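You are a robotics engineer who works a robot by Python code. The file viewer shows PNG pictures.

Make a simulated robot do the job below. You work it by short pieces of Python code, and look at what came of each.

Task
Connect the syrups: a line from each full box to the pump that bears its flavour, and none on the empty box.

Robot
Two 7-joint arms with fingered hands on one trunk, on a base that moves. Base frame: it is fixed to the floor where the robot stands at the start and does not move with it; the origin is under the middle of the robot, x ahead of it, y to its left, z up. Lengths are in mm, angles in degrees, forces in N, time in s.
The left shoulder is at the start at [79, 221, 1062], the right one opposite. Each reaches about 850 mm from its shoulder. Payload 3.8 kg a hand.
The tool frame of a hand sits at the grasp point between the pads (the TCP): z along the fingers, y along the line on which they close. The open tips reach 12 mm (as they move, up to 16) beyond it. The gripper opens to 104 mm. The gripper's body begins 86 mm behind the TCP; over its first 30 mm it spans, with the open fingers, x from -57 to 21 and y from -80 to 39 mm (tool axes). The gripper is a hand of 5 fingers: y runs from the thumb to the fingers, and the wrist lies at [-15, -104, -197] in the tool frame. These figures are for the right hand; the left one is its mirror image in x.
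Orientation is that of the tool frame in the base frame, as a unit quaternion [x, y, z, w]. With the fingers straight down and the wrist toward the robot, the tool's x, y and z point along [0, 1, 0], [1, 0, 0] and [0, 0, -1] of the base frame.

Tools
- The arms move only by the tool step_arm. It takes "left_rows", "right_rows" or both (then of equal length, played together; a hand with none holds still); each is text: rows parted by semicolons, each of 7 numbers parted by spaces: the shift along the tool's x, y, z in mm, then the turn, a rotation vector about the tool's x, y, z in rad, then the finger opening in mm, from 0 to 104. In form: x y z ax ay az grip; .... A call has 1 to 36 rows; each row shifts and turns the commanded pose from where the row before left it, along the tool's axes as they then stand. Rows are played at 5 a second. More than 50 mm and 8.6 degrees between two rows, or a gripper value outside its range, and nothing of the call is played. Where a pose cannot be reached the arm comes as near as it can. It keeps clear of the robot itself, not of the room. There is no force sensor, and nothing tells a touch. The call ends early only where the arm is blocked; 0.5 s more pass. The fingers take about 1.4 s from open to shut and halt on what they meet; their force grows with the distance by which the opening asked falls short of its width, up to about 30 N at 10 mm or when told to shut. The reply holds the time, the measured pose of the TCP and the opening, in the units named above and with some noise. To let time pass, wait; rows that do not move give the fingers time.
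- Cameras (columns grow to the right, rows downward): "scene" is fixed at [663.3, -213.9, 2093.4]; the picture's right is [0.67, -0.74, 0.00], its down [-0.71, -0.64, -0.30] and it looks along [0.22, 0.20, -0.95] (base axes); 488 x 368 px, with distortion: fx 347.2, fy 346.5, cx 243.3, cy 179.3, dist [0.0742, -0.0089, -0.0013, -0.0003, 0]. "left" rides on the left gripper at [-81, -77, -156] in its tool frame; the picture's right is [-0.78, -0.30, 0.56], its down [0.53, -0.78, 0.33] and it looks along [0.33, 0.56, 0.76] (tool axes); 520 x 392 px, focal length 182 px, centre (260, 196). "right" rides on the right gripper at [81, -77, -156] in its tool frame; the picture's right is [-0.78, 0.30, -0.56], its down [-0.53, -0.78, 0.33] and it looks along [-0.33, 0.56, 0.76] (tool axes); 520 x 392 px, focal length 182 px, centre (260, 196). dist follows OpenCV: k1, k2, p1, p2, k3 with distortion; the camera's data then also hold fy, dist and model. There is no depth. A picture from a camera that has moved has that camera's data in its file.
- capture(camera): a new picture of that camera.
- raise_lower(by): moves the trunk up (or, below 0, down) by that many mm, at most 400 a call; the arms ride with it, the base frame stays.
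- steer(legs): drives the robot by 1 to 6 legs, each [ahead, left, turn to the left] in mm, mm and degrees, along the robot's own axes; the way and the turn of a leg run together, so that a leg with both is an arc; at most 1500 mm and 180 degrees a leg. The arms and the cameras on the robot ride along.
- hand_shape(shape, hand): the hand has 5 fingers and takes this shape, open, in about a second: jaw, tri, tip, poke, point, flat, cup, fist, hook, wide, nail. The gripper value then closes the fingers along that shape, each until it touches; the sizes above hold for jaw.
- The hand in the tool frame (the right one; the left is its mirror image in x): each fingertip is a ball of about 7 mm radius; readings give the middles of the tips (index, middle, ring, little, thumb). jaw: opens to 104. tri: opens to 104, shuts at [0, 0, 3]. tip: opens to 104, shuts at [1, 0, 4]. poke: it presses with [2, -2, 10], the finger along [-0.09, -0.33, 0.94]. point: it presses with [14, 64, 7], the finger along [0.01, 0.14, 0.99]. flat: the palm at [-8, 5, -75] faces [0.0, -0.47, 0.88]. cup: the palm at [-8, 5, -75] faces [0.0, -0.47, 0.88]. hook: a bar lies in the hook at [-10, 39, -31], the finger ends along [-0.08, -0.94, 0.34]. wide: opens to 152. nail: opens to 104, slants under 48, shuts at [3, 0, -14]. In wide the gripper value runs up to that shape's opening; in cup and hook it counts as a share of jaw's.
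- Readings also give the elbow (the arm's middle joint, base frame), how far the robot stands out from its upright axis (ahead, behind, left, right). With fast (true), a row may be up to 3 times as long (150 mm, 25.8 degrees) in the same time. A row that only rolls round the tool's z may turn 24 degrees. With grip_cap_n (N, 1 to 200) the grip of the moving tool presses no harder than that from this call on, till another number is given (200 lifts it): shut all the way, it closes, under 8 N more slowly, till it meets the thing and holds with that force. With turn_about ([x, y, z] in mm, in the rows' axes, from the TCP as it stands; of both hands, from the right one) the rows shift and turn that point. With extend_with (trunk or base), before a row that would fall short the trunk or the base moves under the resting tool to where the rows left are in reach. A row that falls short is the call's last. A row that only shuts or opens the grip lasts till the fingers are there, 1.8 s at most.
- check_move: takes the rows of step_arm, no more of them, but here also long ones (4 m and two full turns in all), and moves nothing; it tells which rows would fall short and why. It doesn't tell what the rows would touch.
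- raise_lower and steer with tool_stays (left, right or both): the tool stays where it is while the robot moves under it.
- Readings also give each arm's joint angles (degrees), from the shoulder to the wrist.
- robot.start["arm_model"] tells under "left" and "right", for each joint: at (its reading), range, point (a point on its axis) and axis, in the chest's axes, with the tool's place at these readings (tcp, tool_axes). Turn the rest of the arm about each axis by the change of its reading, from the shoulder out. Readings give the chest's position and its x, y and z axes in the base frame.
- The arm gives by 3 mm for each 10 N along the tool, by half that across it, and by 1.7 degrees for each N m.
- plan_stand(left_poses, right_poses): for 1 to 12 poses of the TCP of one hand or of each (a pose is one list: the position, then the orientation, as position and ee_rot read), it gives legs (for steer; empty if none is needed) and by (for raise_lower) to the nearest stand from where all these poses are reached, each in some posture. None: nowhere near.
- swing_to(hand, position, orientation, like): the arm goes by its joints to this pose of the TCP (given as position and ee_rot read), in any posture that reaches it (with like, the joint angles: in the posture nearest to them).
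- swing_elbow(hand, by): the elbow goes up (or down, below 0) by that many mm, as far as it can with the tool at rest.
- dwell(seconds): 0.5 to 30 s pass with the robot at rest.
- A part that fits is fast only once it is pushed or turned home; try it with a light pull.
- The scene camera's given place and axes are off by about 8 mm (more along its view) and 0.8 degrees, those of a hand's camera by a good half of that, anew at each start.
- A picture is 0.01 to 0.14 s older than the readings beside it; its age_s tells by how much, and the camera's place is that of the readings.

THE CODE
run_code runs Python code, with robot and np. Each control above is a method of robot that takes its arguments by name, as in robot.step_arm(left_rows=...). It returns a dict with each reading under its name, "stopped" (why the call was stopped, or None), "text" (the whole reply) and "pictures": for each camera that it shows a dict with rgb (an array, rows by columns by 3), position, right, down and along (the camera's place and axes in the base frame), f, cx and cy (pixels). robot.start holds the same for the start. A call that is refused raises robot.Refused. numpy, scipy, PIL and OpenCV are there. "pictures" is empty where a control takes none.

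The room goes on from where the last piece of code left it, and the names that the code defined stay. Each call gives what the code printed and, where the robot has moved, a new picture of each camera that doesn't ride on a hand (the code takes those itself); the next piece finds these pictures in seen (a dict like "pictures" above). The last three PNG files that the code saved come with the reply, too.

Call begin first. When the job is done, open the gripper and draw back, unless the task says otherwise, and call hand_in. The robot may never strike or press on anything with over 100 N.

Request:
begin()

```text
The code runs in /workdir/runs/start0.
time_s: 0.0
left_position: [458.0, 310.7, 1130.5]
left_ee_rot: [0.707, 0.708, 0.001, 0.0]
left_width: 103.6
left_shape: jaw
left_fingertips: [[-6.4, 58.1, 2.9], [10.3, 59.1, 3.9], [27.9, 59.9, 0.4], [43.5, 57.0, -19.0], [0.6, -58.6, 2.8]]
left_joint angles: [94.4, 63.0, -26.5, 112.2, 78.3, -115.2, 35.4]
left_elbow: [226.1, 475.4, 1062.5]
right_position: [496.1, -40.4, 1110.3]
right_ee_rot: [0.707, 0.707, 0.0, 0.0]
right_width: 103.6
right_shape: jaw
right_fingertips: [[5.9, 57.8, 3.0], [-11.0, 59.2, 4.3], [-28.5, 58.8, -0.1], [-43.4, 57.2, -18.5], [0.2, -59.1, 1.0]]
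right_joint angles: [116.8, 27.2, -61.3, 103.8, -108.0, 110.7, -112.2]
right_elbow: [341.4, -332.6, 1135.7]
trunk travel left (down, up): [-150.0, 306.0]
robot x, y, heading: [-2.2, -2.6, 0.1]
stands out: [572.0, 316.0, 554.0, 403.0]
chest position: [39.7, 0.2, 1071.1]
chest axes: [[0.97, 0.0, -0.243], [0.0, 1.0, -0.0001], [0.243, 0.0001, 0.97]]
at 0 s; pictures: scene
```

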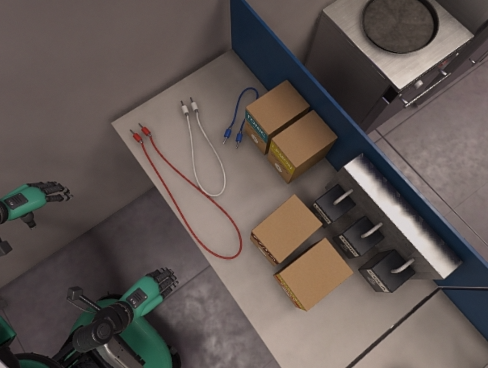

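```python
from PIL import Image
import cv2, json
print(robot.start.keys())
print(robot.start['text'])
print(robot.start['arm_model'])
def save(rgb,name,scale=2):
    im=Image.fromarray(np.asarray(rgb).astype(np.uint8))
    im=im.resize((int(im.width*scale),int(im.height*scale)),Image.LANCZOS)
    im.save(name)
sc=robot.start['pictures']['scene']
print({k:v for k,v in sc.items() if k!='rgb'})
save(sc['rgb'],'scene.png',3)
for c in ['left','right']:
    r=robot.capture(camera=c)
    p=r['pictures'][c]
    print({k:v for k,v in p.items() if k!='rgb'})
    save(p['rgb'],c+'.png',2)
```

```text
dict_keys(['stopped', 'text', 'time_s', 'left_position', 'left_ee_rot', 'left_width', 'left_shape', 'left_fingertips', 'left_joint angles', 'left_elbow', 'right_position', 'right_ee_rot', 'right_width', 'right_shape', 'right_fingertips', 'right_joint angles', 'right_elbow', 'trunk travel left (down, up)', 'robot x, y, heading', 'stands out', 'chest position', 'chest axes', 'pictures', 'arm_model'])
time_s: 0.0
left_position: [458.0, 310.7, 1130.5]
left_ee_rot: [0.707, 0.708, 0.001, 0.0]
left_width: 103.6
left_shape: jaw
left_fingertips: [[-6.4, 58.1, 2.9], [10.3, 59.1, 3.9], [27.9, 59.9, 0.4], [43.5, 57.0, -19.0], [0.6, -58.6, 2.8]]
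left_joint angles: [94.4, 63.0, -26.5, 112.2, 78.3, -115.2, 35.4]
left_elbow: [226.1, 475.4, 1062.5]
right_position: [496.1, -40.4, 1110.3]
right_ee_rot: [0.707, 0.707, 0.0, 0.0]
right_width: 103.6
right_shape: jaw
right_fingertips: [[5.9, 57.8, 3.0], [-11.0, 59.2, 4.3], [-28.5, 58.8, -0.1], [-43.4, 57.2, -18.5], [0.2, -59.1, 1.0]]
right_joint angles: [116.8, 27.2, -61.3, 103.8, -108.0, 110.7, -112.2]
right_elbow: [341.4, -332.6, 1135.7]
trunk travel left (down, up): [-150.0, 306.0]
robot x, y, heading: [-2.2, -2.6, 0.1]
stands out: [572.0, 316.0, 554.0, 403.0]
chest position: [39.7, 0.2, 1071.1]
chest axes: [[0.97, 0.0, -0.243], [0.0, 1.0, -0.0001], [0.243, 0.0001, 0.97]]
{'left': {'at': [94.36, 62.98, -26.52, 112.16, 78.28, -115.17, 35.37], 'range': [[-66.0, 170.0], [-23.0, 147.0], [-147.0, 147.0], [2.0, 144.0], [-164.0, 164.0], [-115.0, 115.0], [-172.0, 172.0]], 'point': [[39.6, 152.0, 0.2], [39.6, 221.0, 0.2], [79.3, 299.1, 3.3], [181.6, 475.2, 37.6], [211.7, 442.3, 137.2], [241.4, 325.5, 324.8], [284.1, 325.5, 290.3]], 'axis': [[0.0, -1.0, -0.0001], [-0.0764, -0.0001, 0.9971], [-0.453, -0.8908, -0.0348], [0.8289, -0.4065, -0.3843], [-0.1332, 0.5239, -0.8413], [-0.3636, -0.8155, -0.4502], [-0.7778, -0.0002, 0.6285]], 'slides': [False, False, False, False, False, False, False], 'tcp': [390.6, 310.5, 158.9], 'tool_axes': [[-0.0002, 1.0, -0.0001], [0.97, 0.0003, 0.243], [0.243, 0.0, -0.97]]}, 'right': {'at': [116.79, 27.18, -61.28, 103.78, -108.04, 110.65, -112.18], 'range': [[-66.0, 170.0], [-23.0, 147.0], [-147.0, 147.0], [2.0, 144.0], [-164.0, 164.0], [-115.0, 115.0], [-172.0, 172.0]], 'point': [[39.6, -152.2, 0.2], [39.6, -221.2, 0.2], [109.2, -261.2, 35.3], [275.7, -331.5, 135.4], [294.0, -248.2, 203.3], [282.3, -54.9, 314.0], [325.1, -54.9, 279.4]], 'axis': [[0.0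, -1.0, -0.0001], [0.451, 0.0001, -0.8925], [0.794, -0.4567, 0.4012], [-0.5914, -0.4275, 0.6837], [-0.0524, 0.8665, 0.4964], [-0.582, 0.3775, -0.7203], [0.7779, 0.0001, -0.6284]], 'slides': [False, False, False, False, False, False, False], 'tcp': [431.5, -39.9, 148.1], 'tool_axes': [[0.0, 1.0, 0.0001], [0.97, 0.0, 0.243], [0.243, 0.0001, -0.97]]}}
{'position': array([ 663.3, -213.9, 2093.4]), 'right': array([ 0.6721, -0.7404,  0.    ]), 'down': array([-0.7069, -0.6417, -0.2974]), 'along': array([ 0.2202,  0.1999, -0.9548]), 'f': 347.2, 'cx': 243.3, 'cy': 179.3, 'fy': 346.5, 'dist': array([ 0.0742, -0.0089, -0.0013, -0.0003,  0.    ]), 'model': 'radial', 'age_s': 0.037}
{'position': array([ 380.2,  228.6, 1287.6]), 'right': array([-0.2938, -0.7773, -0.5564]), 'down': array([-0.7771,  0.5331, -0.3344]), 'along': array([ 0.5565,  0.334 , -0.7607]), 'f': 181.5, 'cx': 260.0, 'cy': 196.0, 'age_s': 0.023}
{'position': array([ 418.1,   41.4, 1266.8]), 'right': array([ 0.2968, -0.7762,  0.5564]), 'down': array([-0.7772, -0.5349, -0.3315]), 'along': array([ 0.5548, -0.3341, -0.762 ]), 'f': 181.5, 'cx': 260.0, 'cy': 196.0, 'age_s': 0.038}
at 0 s; pictures: scene.png, left.png, right.png
```

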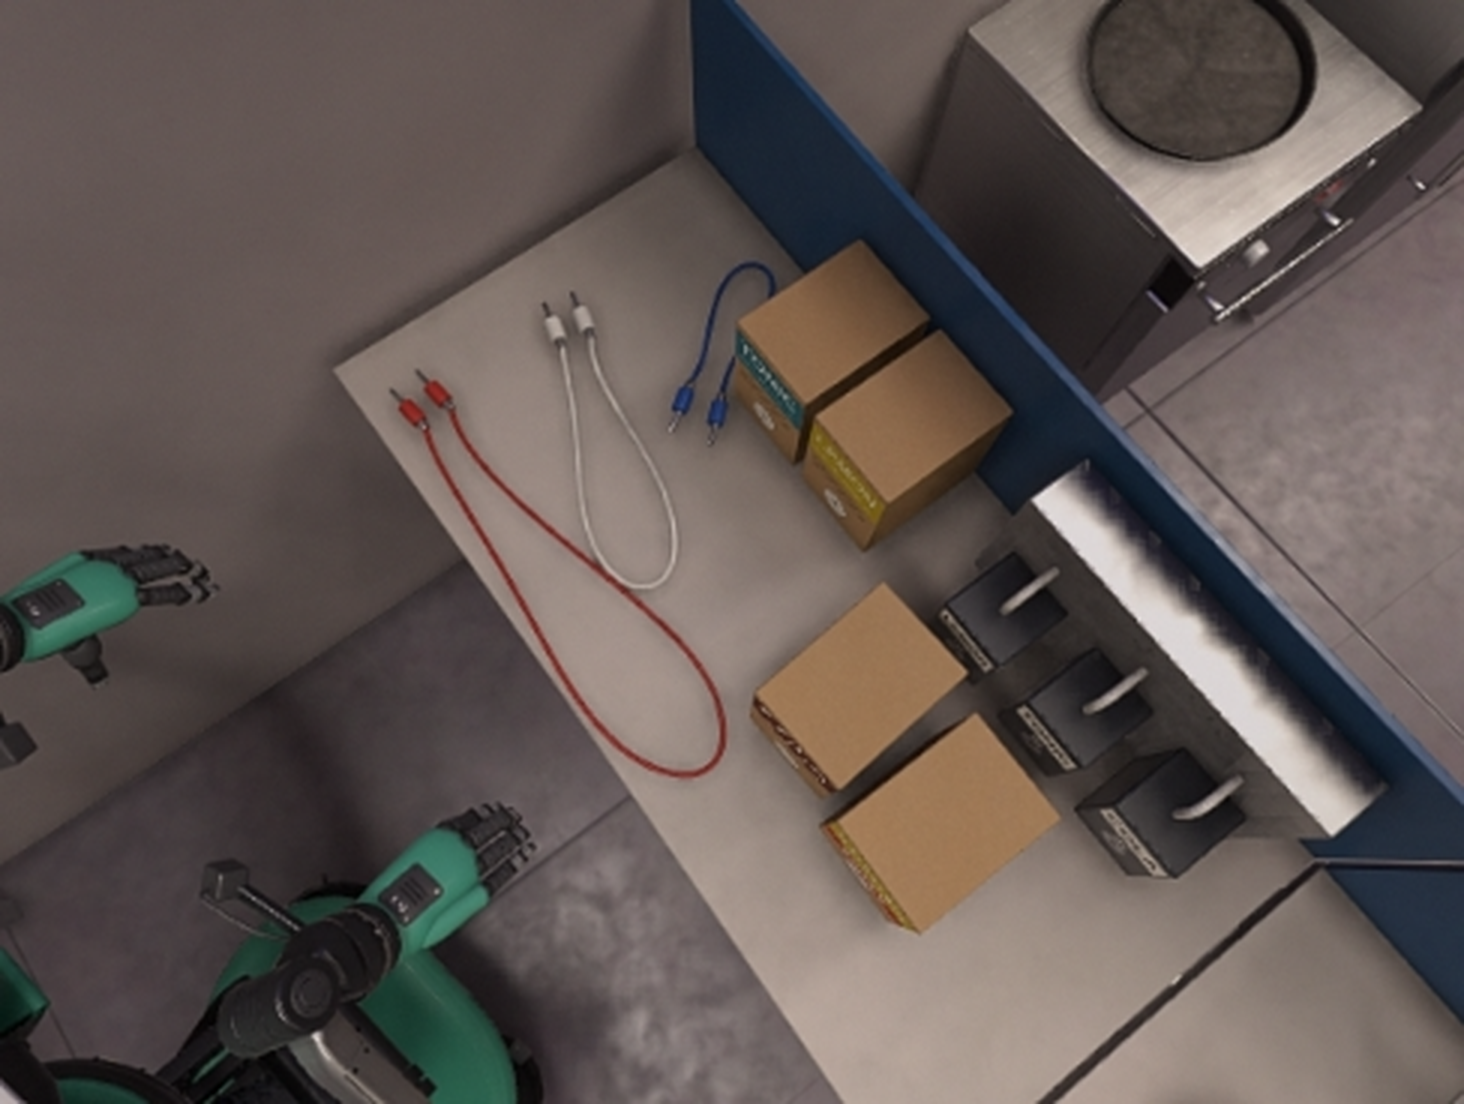

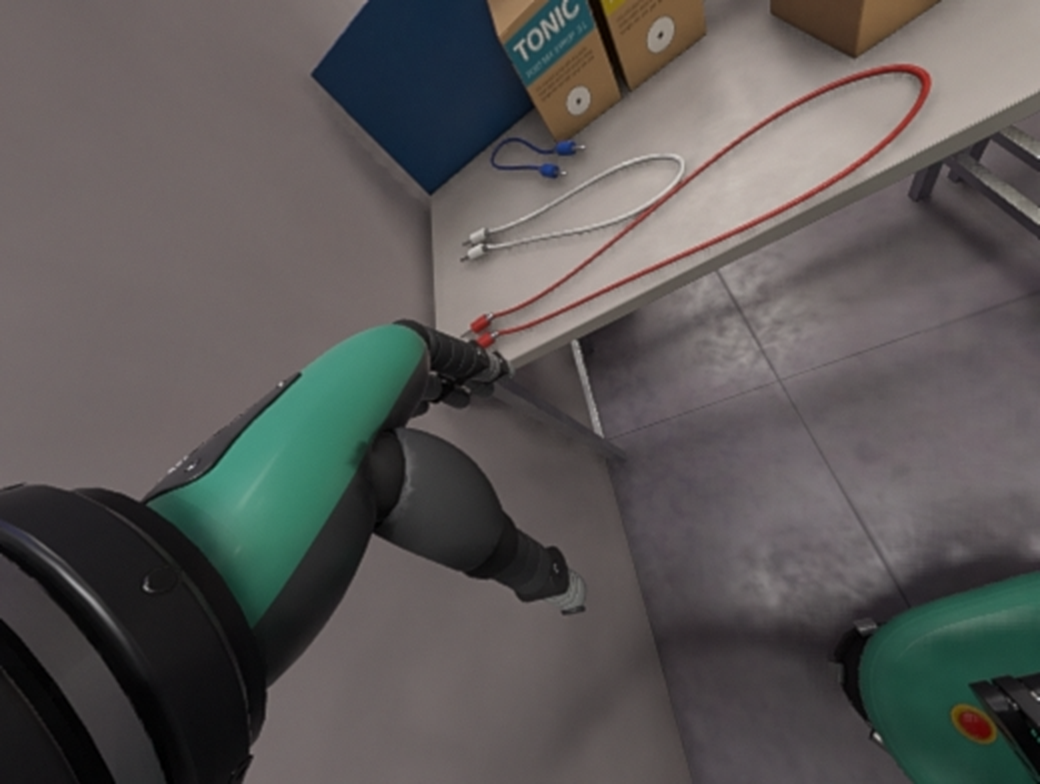

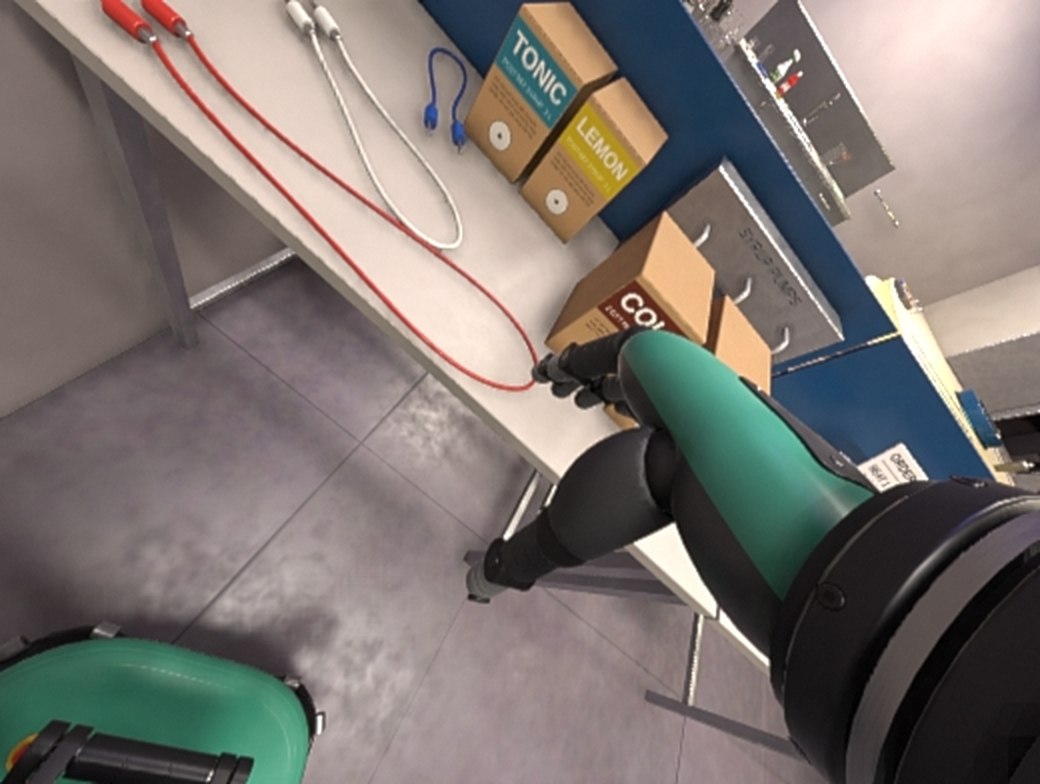

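```python
from scipy.spatial.transform import Rotation as Rot
pics={}
pics['s0']=sc
pics['l0']=robot.capture(camera='left')['pictures']['left']
pics['r0']=robot.capture(camera='right')['pictures']['right']
def ray(p,u,v):
    x=(u-p['cx'])/p['f']; y=(v-p['cy'])/p.get('fy',p['f'])
    if 'dist' in p and p['dist'] is not None:
        K=np.array([[p['f'],0,p['cx']],[0,p['fy'],p['cy']],[0,0,1]])
        x,y=cv2.undistortPoints(np.array([[[u,v]]],float),K,np.array(p['dist'],float))[0,0]
    d=x*np.array(p['right'])+y*np.array(p['down'])+np.array(p['along'])
    return np.array(p['position'],float),d/np.linalg.norm(d)
def proj(p,X):
    X=np.array(X,float); d=X-p['position']
    x=d@p['right']/(d@p['along']); y=d@p['down']/(d@p['along'])
    if 'dist' in p and p['dist'] is not None:
        k1,k2,p1,p2,k3=p['dist']; r2=x*x+y*y; s=1+k1*r2+k2*r2*r2+k3*r2**3
        x,y=x*s+2*p1*x*y+p2*(r2+2*x*x), y*s+p1*(r2+2*y*y)+2*p2*x*y
    return np.array([p['cx']+p['f']*x,p['cy']+p.get('fy',p['f'])*y]).T
def onz(p,u,v,z):
    o,d=ray(p,u,v); return o+d*(z-o[2])/d[2]
def tri(obs):
    A=np.zeros((3,3));b=np.zeros(3);rs=[]
    for p,u,v in obs:
        o,d=ray(p,u,v); M=np.eye(3)-np.outer(d,d); A+=M;b+=M@o; rs.append((o,d))
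    X=np.linalg.solve(A,b)
    return X,[round(float(np.linalg.norm(np.cross(X-o,d))),1) for o,d in rs]
np.set_printoptions(precision=1,suppress=True)
S,L,R=pics['s0'],pics['l0'],pics['r0']
def T(name,s=None,l=None,r=None):
    obs=[]
    if s: obs.append((S,s[0]/3,s[1]/3))
    if l: obs.append((L,l[0]/2,l[1]/2))
    if r: obs.append((R,r[0]/2,r[1]/2))
    print(name,*tri(obs))
T('tonic port',(764,417),(578,101),(499,135))
T('lemon port',(835,502),(660,34),(556,201))
T('blue1',(683,400),(549,171),(431,115))
T('blue2',(717,410),(565,148),(458,133))
T('white1',(555,328),(475,251),(299,16))
T('white2',(584,320),(477,236),(327,23))
T('red1',(412,411),(484,340),(123,17))
T('red2',(436,392),(481,323),(165,15))
T('tonic top corner FL',(737,322),None,(523,4))
T('lemon top corner FR',(889,498),None,(641,168))
T('cola top BL',(884,584),None,(666,212))
T('cola top BR',(968,673),None,(714,270))
T('table corner BL',(697,148),(431,195))
```

```text
tonic port [1071.    97.4  932.8] [4.2, 1.5, 2.9]
lemon port [1044.1  -38.   933.6] [5.6, 2.9, 3.0]
blue1 [1032.6  195.9  898.7] [5.1, 1.7, 3.5]
blue2 [1050.2  153.2  899. ] [7.0, 2.2, 5.0]
white1 [997.1 384.4 898.3] [5.1, 2.2, 4.5]
white2 [1030.9  366.8  897.7] [4.0, 2.1, 5.2]
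red1 [797.2 433.8 893.1] [6.7, 4.5, 3.3]
red2 [835.7 428.4 893.7] [8.8, 4.0, 4.9]
tonic top corner FL [1086.5  156.2 1073.8] [3.6, 3.6]
lemon top corner FR [1043.   -97.7 1063.5] [5.8, 5.8]
cola top BL [ 965.  -151.7 1074.9] [3.4, 3.4]
cola top BR [ 951.5 -268.2 1074. ] [1.6, 1.6]
table corner BL [1319.   440.1  892.4] [1.3, 1.3]
at 0 s; pictures: none, as the robot has not moved
```

```python
def projN(p,X):
    d=X-p['position']
    z=d@p['along']
    x=d@p['right']/z; y=d@p['down']/z
    if 'dist' in p and p['dist'] is not None:
        k1,k2,p1,p2,k3=p['dist']; r2=x*x+y*y; s=1+k1*r2+k2*r2*r2+k3*r2**3
        x,y=x*s+2*p1*x*y+p2*(r2+2*x*x), y*s+p1*(r2+2*y*y)+2*p2*x*y
    u=p['cx']+p['f']*x; v=p['cy']+p.get('fy',p['f'])*y
    u=np.where(z>0,u,-1000)
    return u,v
def topmap(p,z,name,xr=(600,1400),yr=(-800,600),s=1.0,grid=100):
    xs=np.arange(xr[1],xr[0],-1/s); ys=np.arange(yr[1],yr[0],-1/s)
    YY,XX=np.meshgrid(ys,xs)
    P=np.stack([XX,YY,np.full_like(XX,z)],-1)
    u,v=projN(p,P)
    im=cv2.remap(np.ascontiguousarray(p['rgb']).astype(np.uint8),u.astype(np.float32),v.astype(np.float32),cv2.INTER_CUBIC)
    if grid:
        ov=im.copy()
        for x in range(int(np.ceil(xr[0]/grid)*grid),int(xr[1])+1,grid):
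            r=int((xr[1]-x)*s); cv2.line(ov,(0,r),(im.shape[1],r),(0,255,255),1); cv2.putText(im,str(x),(2,r-2),0,0.45,(255,255,0),1);cv2.putText(ov,str(x),(2,r-2),0,0.45,(255,255,0),1)
        for y in range(int(np.ceil(yr[0]/grid)*grid),int(yr[1])+1,grid):
            c=int((yr[1]-y)*s); cv2.line(ov,(c,0),(c,im.shape[0]),(0,255,255),1); cv2.putText(im,str(y),(c+2,12),0,0.45,(255,255,0),1);cv2.putText(ov,str(y),(c+2,12),0,0.45,(255,255,0),1)
        im=cv2.addWeighted(im,0.7,ov,0.3,0)
    Image.fromarray(im).save(name)
topmap(S,888,'m1.png')
topmap(S,1072,'m2.png')
```

```text
at 0 s; pictures: m1.png, m2.png
```

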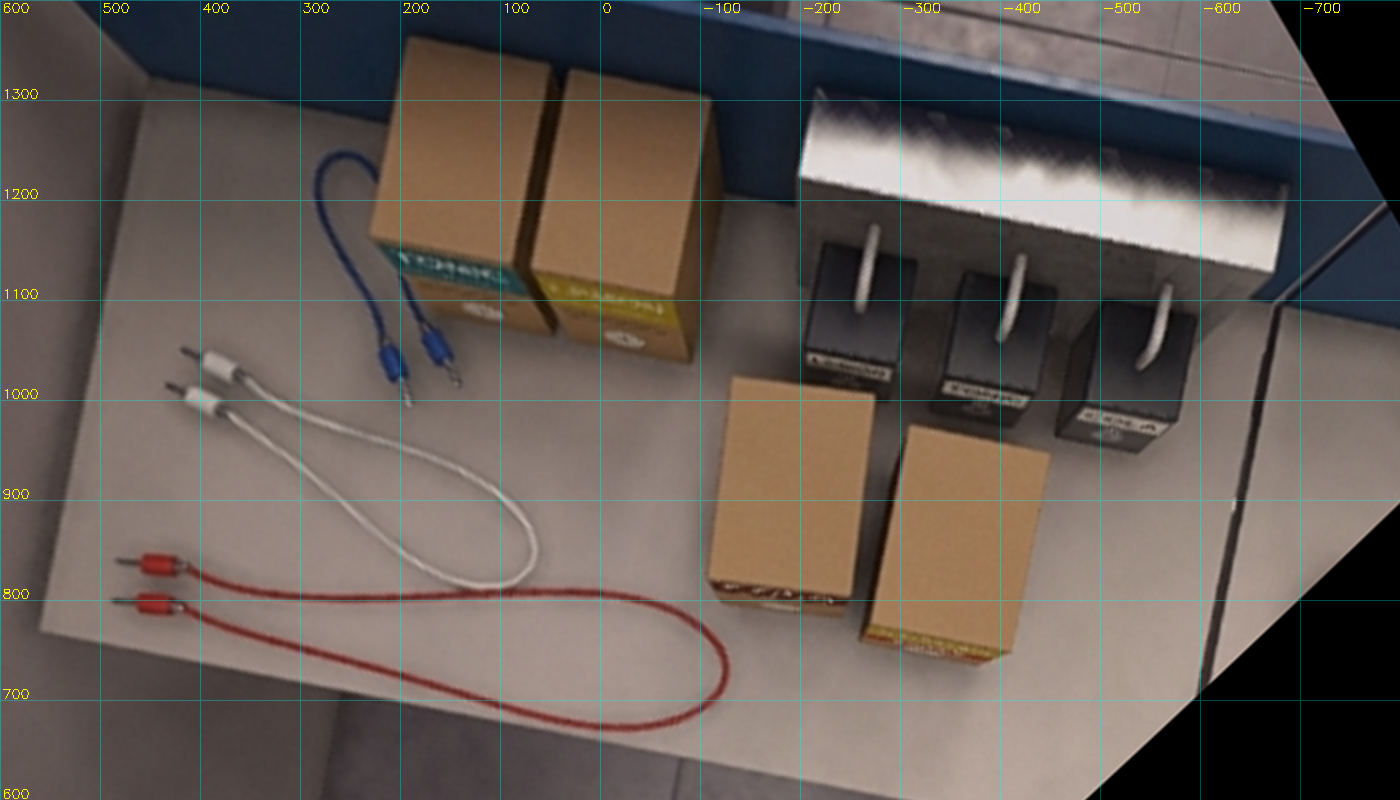

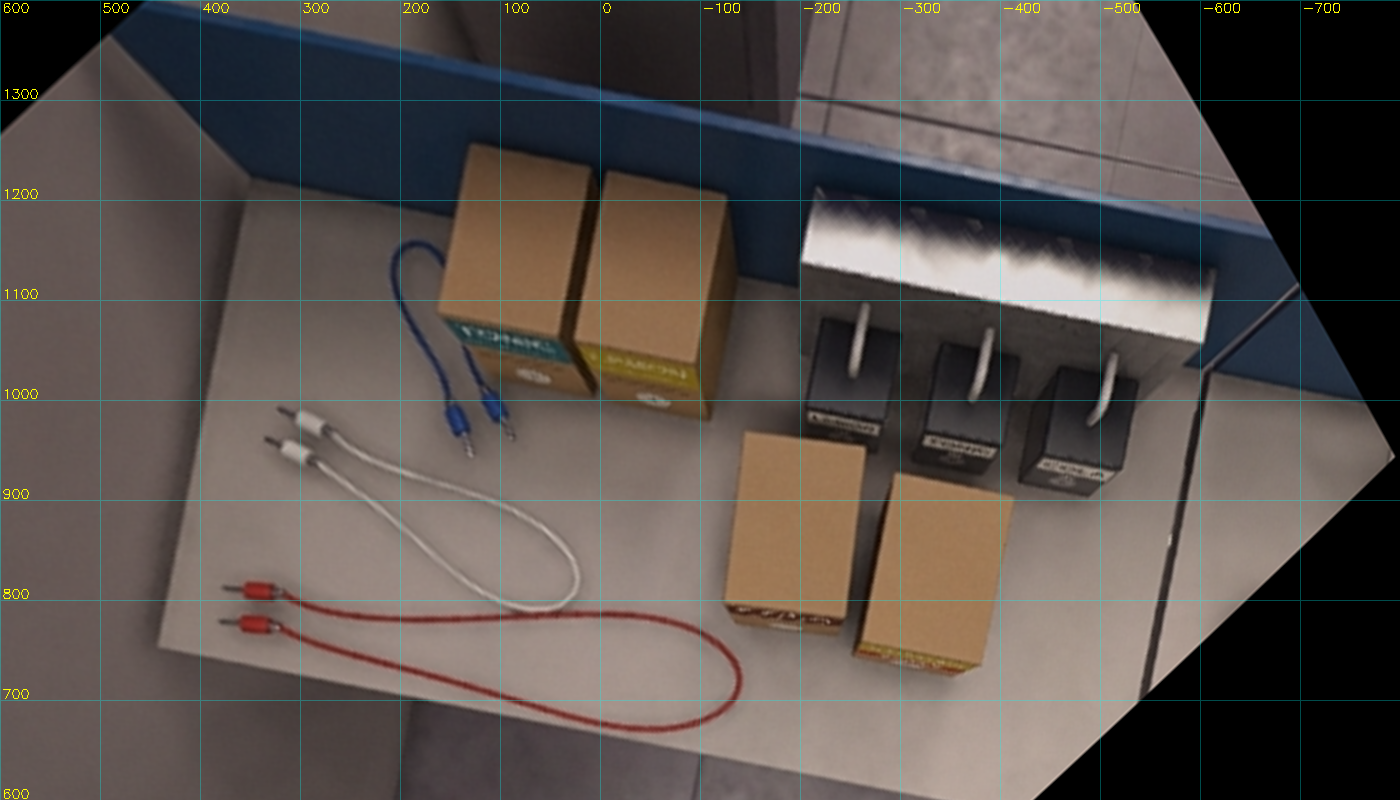

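```python
state={}
state.update({k:v for k,v in robot.start.items() if k not in('pictures','text')})
def upd(r):
    for k,v in r.items():
        if k not in('pictures','text'): state[k]=v
    if r.get('stopped'): print('STOPPED:',r['stopped'])
    return r
def pose(h):
    return np.array(state[h+'_position'],float), Rot.from_quat(state[h+'_ee_rot']).as_matrix()
grip={'left':104,'right':104}
def mkrows(p0,R0,wps,g,step=30,astep=7.0):
    rows=[]
    for wp in wps:
        p1,R1=np.array(wp[0],float),wp[1]
        if R1 is None: R1=R0
        gg=wp[2] if len(wp)>2 else g
        rv=Rot.from_matrix(R0.T@R1).as_rotvec()
        n=max(1,int(np.ceil(np.linalg.norm(p1-p0)/step)),int(np.ceil(np.degrees(np.linalg.norm(rv))/astep)))
        Rc=R0.copy()
        for i in range(n):
            d=Rc.T@((p1-p0)/n)
            rows.append([*d,*(rv/n),gg])
            Rc=Rc@Rot.from_rotvec(rv/n).as_matrix()
        p0,R0=p1,R1
    return rows
def fmt(rows): return '; '.join(' '.join(f'{x:.3f}' if i<3 else (f'{x:.5f}' if i<6 else f'{x:.1f}') for i,x in enumerate(r)) for r in rows)
def show(h):
    p,R=pose(h)
    print(h,'p',p,'w',state[h+'_width'],'q',state[h+'_joint angles'],'elbow',state[h+'_elbow'],'t',state['time_s'])
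def path(h,wps,g=None,step=30,astep=7.0,verbose=True,**kw):
    if g is not None: grip[h]=g
    p0,R0=pose(h)
    rows=mkrows(p0,R0,wps,grip[h],step,astep)
    grip[h]=rows[-1][6]
    for i in range(0,len(rows),36):
        r=upd(robot.step_arm(**{h+'_rows':fmt(rows[i:i+36])},**kw))
        if r.get('stopped'): print(r['text']); break
    p,R=pose(h)
    Rt=[w[1] for w in wps if w[1] is not None]; Rt=Rt[-1] if Rt else R0
    if verbose:
        show(h); print('   err',p-np.array(wps[-1][0]),'ang',round(np.degrees(Rot.from_matrix(Rt.T@R).magnitude()),2))
    return r
def move(h,p,R=None,**kw): return path(h,[(p,R)],**kw)
def rel(h,d,**kw): return move(h,pose(h)[0]+np.array(d,float),None,**kw)
def check(h,wps):
    p0,R0=pose(h)
    rows=mkrows(p0,R0,wps,grip[h],step=150,astep=30)
    r=robot.check_move(**{h+'_rows':fmt(rows)})
    print(r['text'])
    return r
def cap(c,name=None,scale=2):
    r=upd(robot.capture(camera=c)); p=r['pictures'][c]
    if c!='scene': p['tool']=pose(c)
    if name:
        pics[name]=p
        if scale: save(p['rgb'],name+'.png',scale)
    return p
for s in ['tri','tip','nail']:
    r=upd(robot.hand_shape(shape=s,hand='right'))
    print(s,r['right_fingertips'],r['right_width'])
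    r=upd(robot.step_arm(right_rows='0 0 0 0 0 0 40'))
    print(s,r['right_fingertips'],r['right_width'])
    r=upd(robot.step_arm(right_rows='0 0 0 0 0 0 18'))
    print(s,r['right_fingertips'],r['right_width'])
    cap('right','sh_'+s)
print(r['text'])
```

```text
tri [[9.1, 58.2, 2.7], [-8.4, 59.3, 4.0], [-24.3, -8.3, -50.3], [-36.0, -10.1, -56.2], [0.2, -59.1, 1.0]] 102.1
tri [[8.9, 25.7, 3.9], [-8.2, 26.4, 3.8], [-25.0, -7.0, -55.1], [-36.3, -7.3, -61.9], [-0.3, -26.9, 2.8]] 39.3
tri [[9.5, 15.7, 3.7], [-9.7, 16.6, 3.8], [-25.0, -7.0, -55.1], [-36.3, -7.3, -61.9], [-0.1, -16.2, 2.5]] 16.5
tip [[-0.3, 57.3, 3.5], [-9.1, -2.7, -44.6], [-25.0, -7.0, -55.1], [-36.3, -7.3, -61.9], [0.4, -58.7, 2.0]] 97.5
tip [[0.3, 25.8, 3.2], [-9.5, -3.8, -47.3], [-25.0, -7.0, -55.1], [-37.1, -7.6, -61.0], [0.1, -26.7, 2.8]] 40.7
tip [[0.4, 15.2, 4.2], [-8.4, -3.7, -47.2], [-25.0, -7.0, -55.1], [-37.3, -8.8, -61.4], [0.1, -16.5, 1.4]] 16.6
nail [[-0.2, 56.9, 3.0], [-8.4, -3.7, -47.2], [-25.0, -7.0, -55.1], [-37.3, -8.8, -61.4], [-0.8, -59.4, 0.4]] 94.0
nail [[1.4, 27.5, -14.0], [-9.0, -4.1, -47.7], [-25.0, -6.9, -55.8], [-36.1, -8.2, -62.1], [1.0, -27.2, -15.8]] 40.6
nail [[3.1, 16.4, -14.1], [-9.0, -4.1, -47.7], [-24.9, -7.3, -55.0], [-35.6, -7.9, -61.1], [2.8, -16.5, -14.9]] 17.8
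time_s: 12.4
left_position: [457.9, 310.7, 1130.5]
left_ee_rot: [0.707, 0.708, 0.001, 0.0]
left_width: 103.6
left_shape: jaw
left_fingertips: [[-6.4, 58.1, 2.9], [10.3, 59.1, 3.9], [27.9, 59.9, 0.4], [43.5, 57.0, -19.0], [0.6, -58.6, 2.8]]
left_joint angles: [94.4, 63.0, -26.5, 112.2, 78.3, -115.2, 35.4]
left_elbow: [226.1, 475.4, 1062.5]
right_position: [496.1, -40.4, 1110.3]
right_ee_rot: [0.707, 0.707, 0.0, 0.0]
right_width: 17.8
right_shape: nail
right_fingertips: [[3.1, 16.4, -14.1], [-9.0, -4.1, -47.7], [-24.9, -7.3, -55.0], [-35.6, -7.9, -61.1], [2.8, -16.5, -14.9]]
right_joint angles: [116.8, 27.2, -61.3, 103.8, -108.0, 110.7, -112.2]
right_elbow: [341.4, -332.6, 1135.7]
right joints allow a turn about the tool's z of: [100.0, -50.0]
trunk travel left (down, up): [-150.0, 306.0]
robot x, y, heading: [-2.2, -2.6, 0.1]
stands out: [555.0, 316.0, 554.0, 403.0]
chest position: [39.7, 0.2, 1071.1]
chest axes: [[0.97, 0.0, -0.243], [0.0, 1.0, -0.0001], [0.243, 0.0001, 0.97]]
at 12 s; pictures: scene, sh_tri.png, sh_tip.png, sh_nail.png
```

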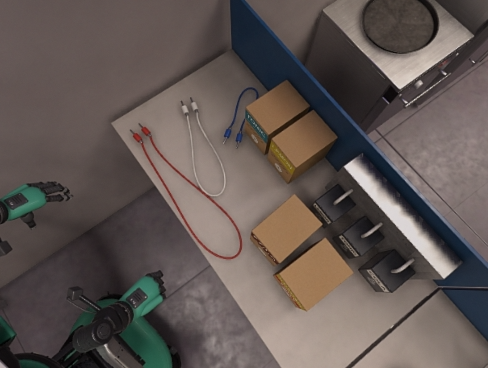

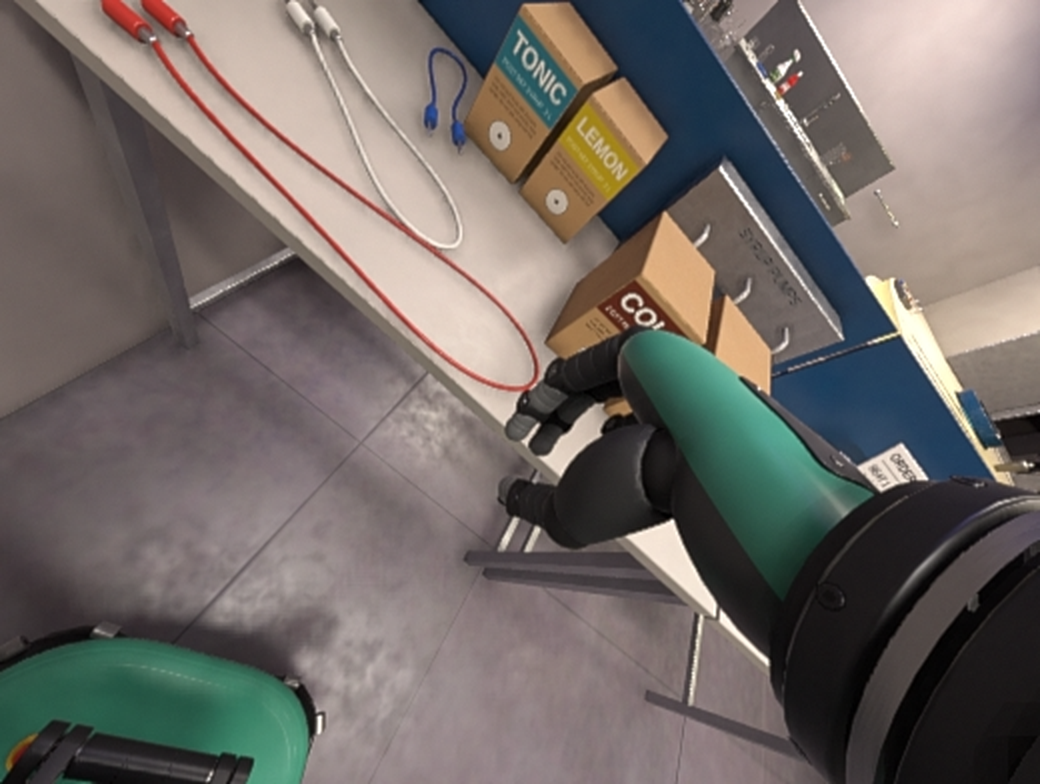

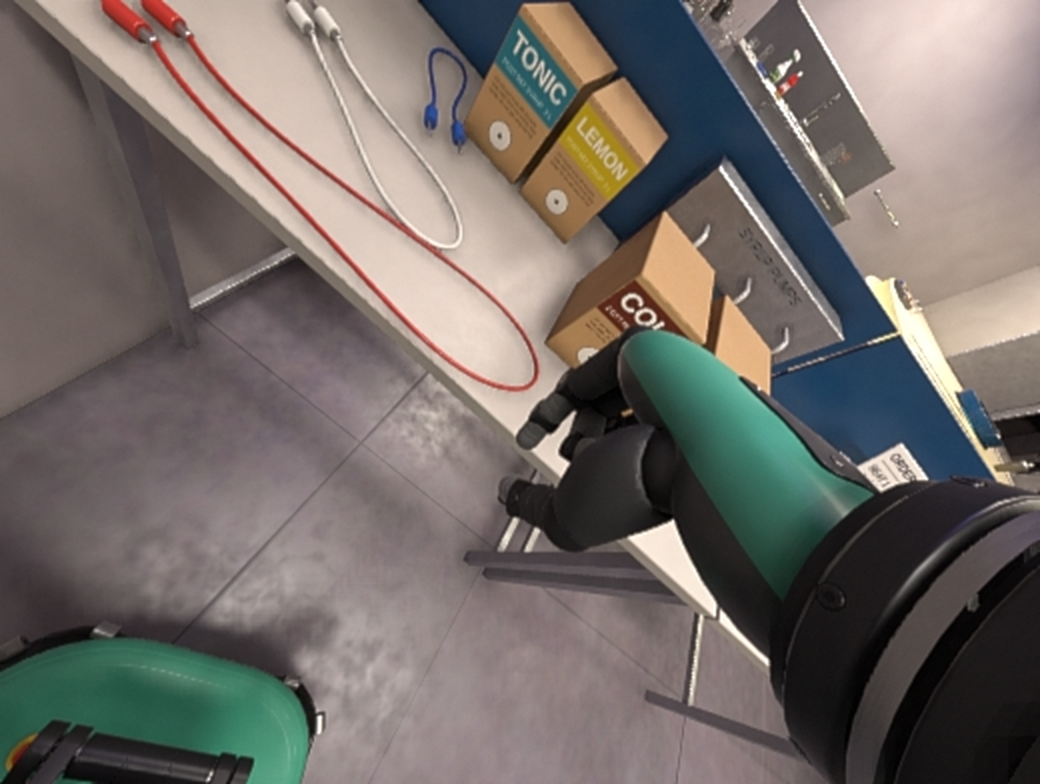

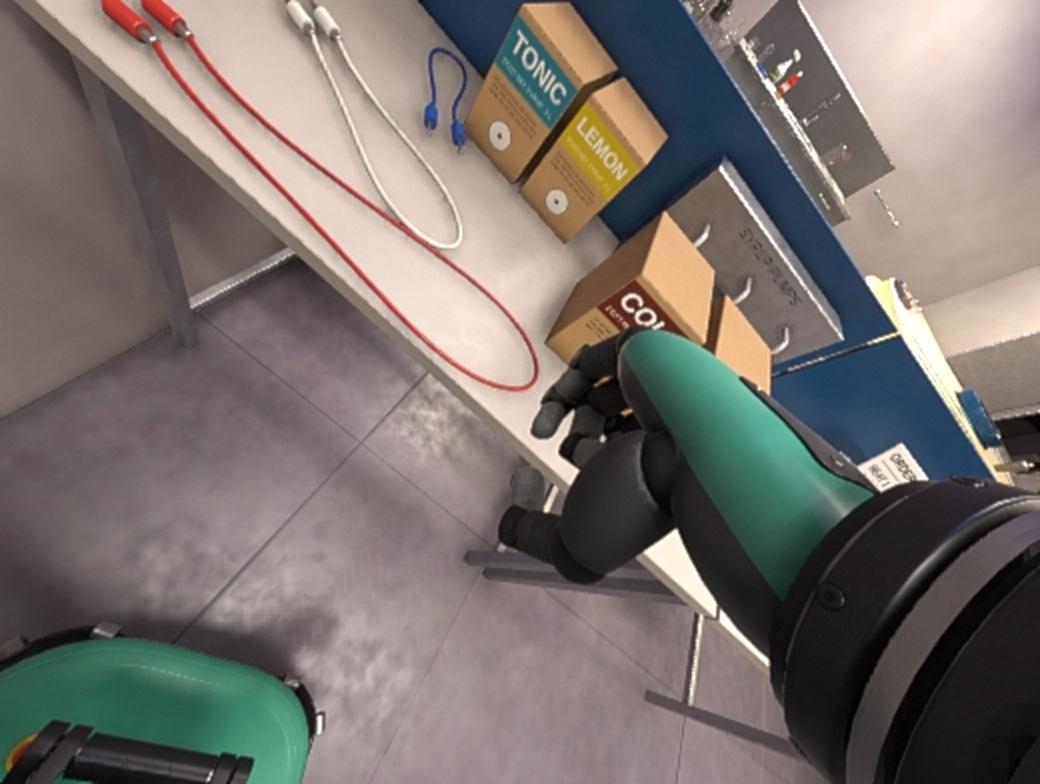

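```python
upd(robot.hand_shape(shape='tri',hand='right'))
upd(robot.hand_shape(shape='tri',hand='left'))
grip['right']=104
r=upd(robot.raise_lower(by=80))
show('left');show('right')
r=upd(robot.steer(legs=[[60,-300,-11]]))
print(r['text'])
cap('left','l1');cap('right','r1')
```

```text
left p [ 459.2  310.7 1207.9] w 102.0 q [84.7, 57.6, -24.7, 108.2, 71.4, -115.3, 32.0] elbow [219.5, 461.5, 1137.6] t 15.8
right p [ 496.6  -39.7 1187.9] w 98.2 q [114.9, 29.0, -69.8, 99.7, -105.8, 102.3, -114.1] elbow [301.6, -338.6, 1242.6] t 15.8
time_s: 18.5
left_position: [542.6, -87.4, 1210.4]
left_ee_rot: [0.773, 0.635, -0.002, -0.001]
left_width: 102.0
left_shape: tri
left_fingertips: [[-8.4, 57.9, 3.1], [8.6, 59.3, 3.3], [24.8, -7.5, -54.9], [36.3, -8.6, -61.3], [-0.1, -59.2, 1.7]]
left_joint angles: [84.9, 57.5, -24.7, 108.2, 71.4, -115.4, 32.0]
left_elbow: [334.3, 109.2, 1139.2]
right_position: [511.2, -436.7, 1188.5]
right_ee_rot: [0.772, 0.636, 0.002, 0.001]
right_width: 98.2
right_shape: tri
right_fingertips: [[9.4, 57.1, 3.2], [-9.3, 58.4, 3.7], [-24.9, -7.3, -55.0], [-35.6, -7.9, -61.1], [-1.0, -58.2, 1.8]]
right_joint angles: [115.0, 28.8, -69.8, 99.5, -105.8, 102.4, -114.0]
right_elbow: [264.8, -694.6, 1241.9]
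trunk travel left (down, up): [-229.0, 227.0]
robot x, y, heading: [30.5, -302.8, -11.3]
stands out: [571.0, 372.0, 540.0, 409.0]
chest position: [42.2, -304.3, 1156.9]
chest axes: [[0.972, -0.1917, -0.136], [0.1935, 0.9811, -0.0005], [0.1335, -0.0259, 0.9907]]
at 19 s; pictures: scene, l1.png, r1.png
```

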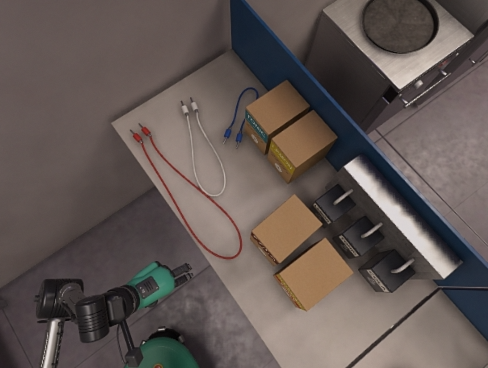

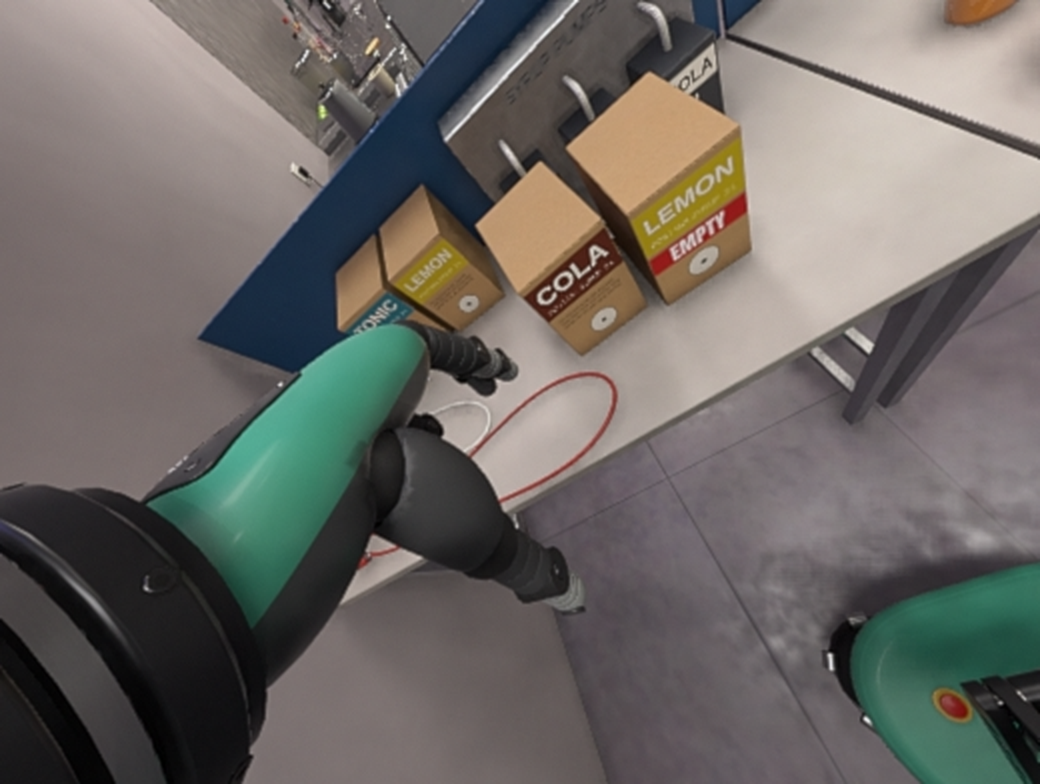

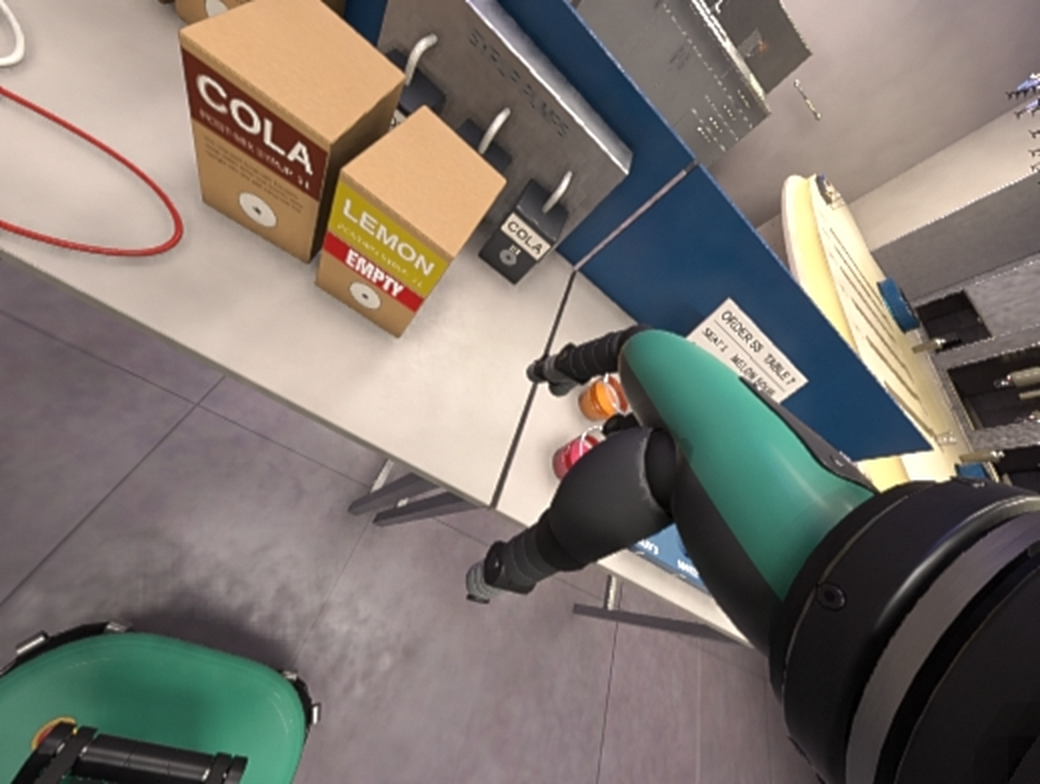

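```python
TH=np.radians(-10.8)
def setframe(th):
    global TH,C
    TH=th; C=np.array([[np.cos(TH),-np.sin(TH),0],[np.sin(TH),np.cos(TH),0],[0,0,1]])
setframe(TH)
def W(u,v,z): return C@np.array([u,v,z],float)
def Cf(X): return C.T@np.array(X,float)
Rdown=np.array([[0,1,0],[1,0,0],[0,0,-1.]]).T
def Rz(a): return Rot.from_euler('z',a,degrees=True).as_matrix()
def Ry(a): return Rot.from_euler('y',a,degrees=True).as_matrix()
def Rx(a): return Rot.from_euler('x',a,degrees=True).as_matrix()
r=upd(robot.steer(legs=[[170,0,0]]))
print(state['robot x, y, heading'],Cf(pose('right')[0]),Cf(pose('left')[0]))
move('right',W(930,-330,1190),C@Rdown)
cap('right','r2')
move('right',W(930,-430,1190),C@Rz(50)@Rdown)
cap('right','r3')
cap('left','l2')
```

```text
[200.9, -332.8, -11.1] [ 753.1 -334.3 1189.9] [ 718.2   15.5 1211.2]
right p [ 850.8 -501.1 1190.5] w 98.2 q [116.1, 7.1, -75.3, 46.3, -111.7, 85.5, -142.4] elbow [473.7, -624.6, 1251.3] t 25.1
   err [-0.9 -2.7  0.5] ang 0.26
right p [ 842.5 -546.2 1190. ] w 98.2 q [116.8, 17.4, -78.5, 48.6, -92.4, 78.1, -172.5] elbow [458.3, -671.3, 1248.5] t 27.3
   err [ 9.5 50.4  0. ] ang 24.98
at 28 s; pictures: scene, r2.png, r3.png, l2.png
```

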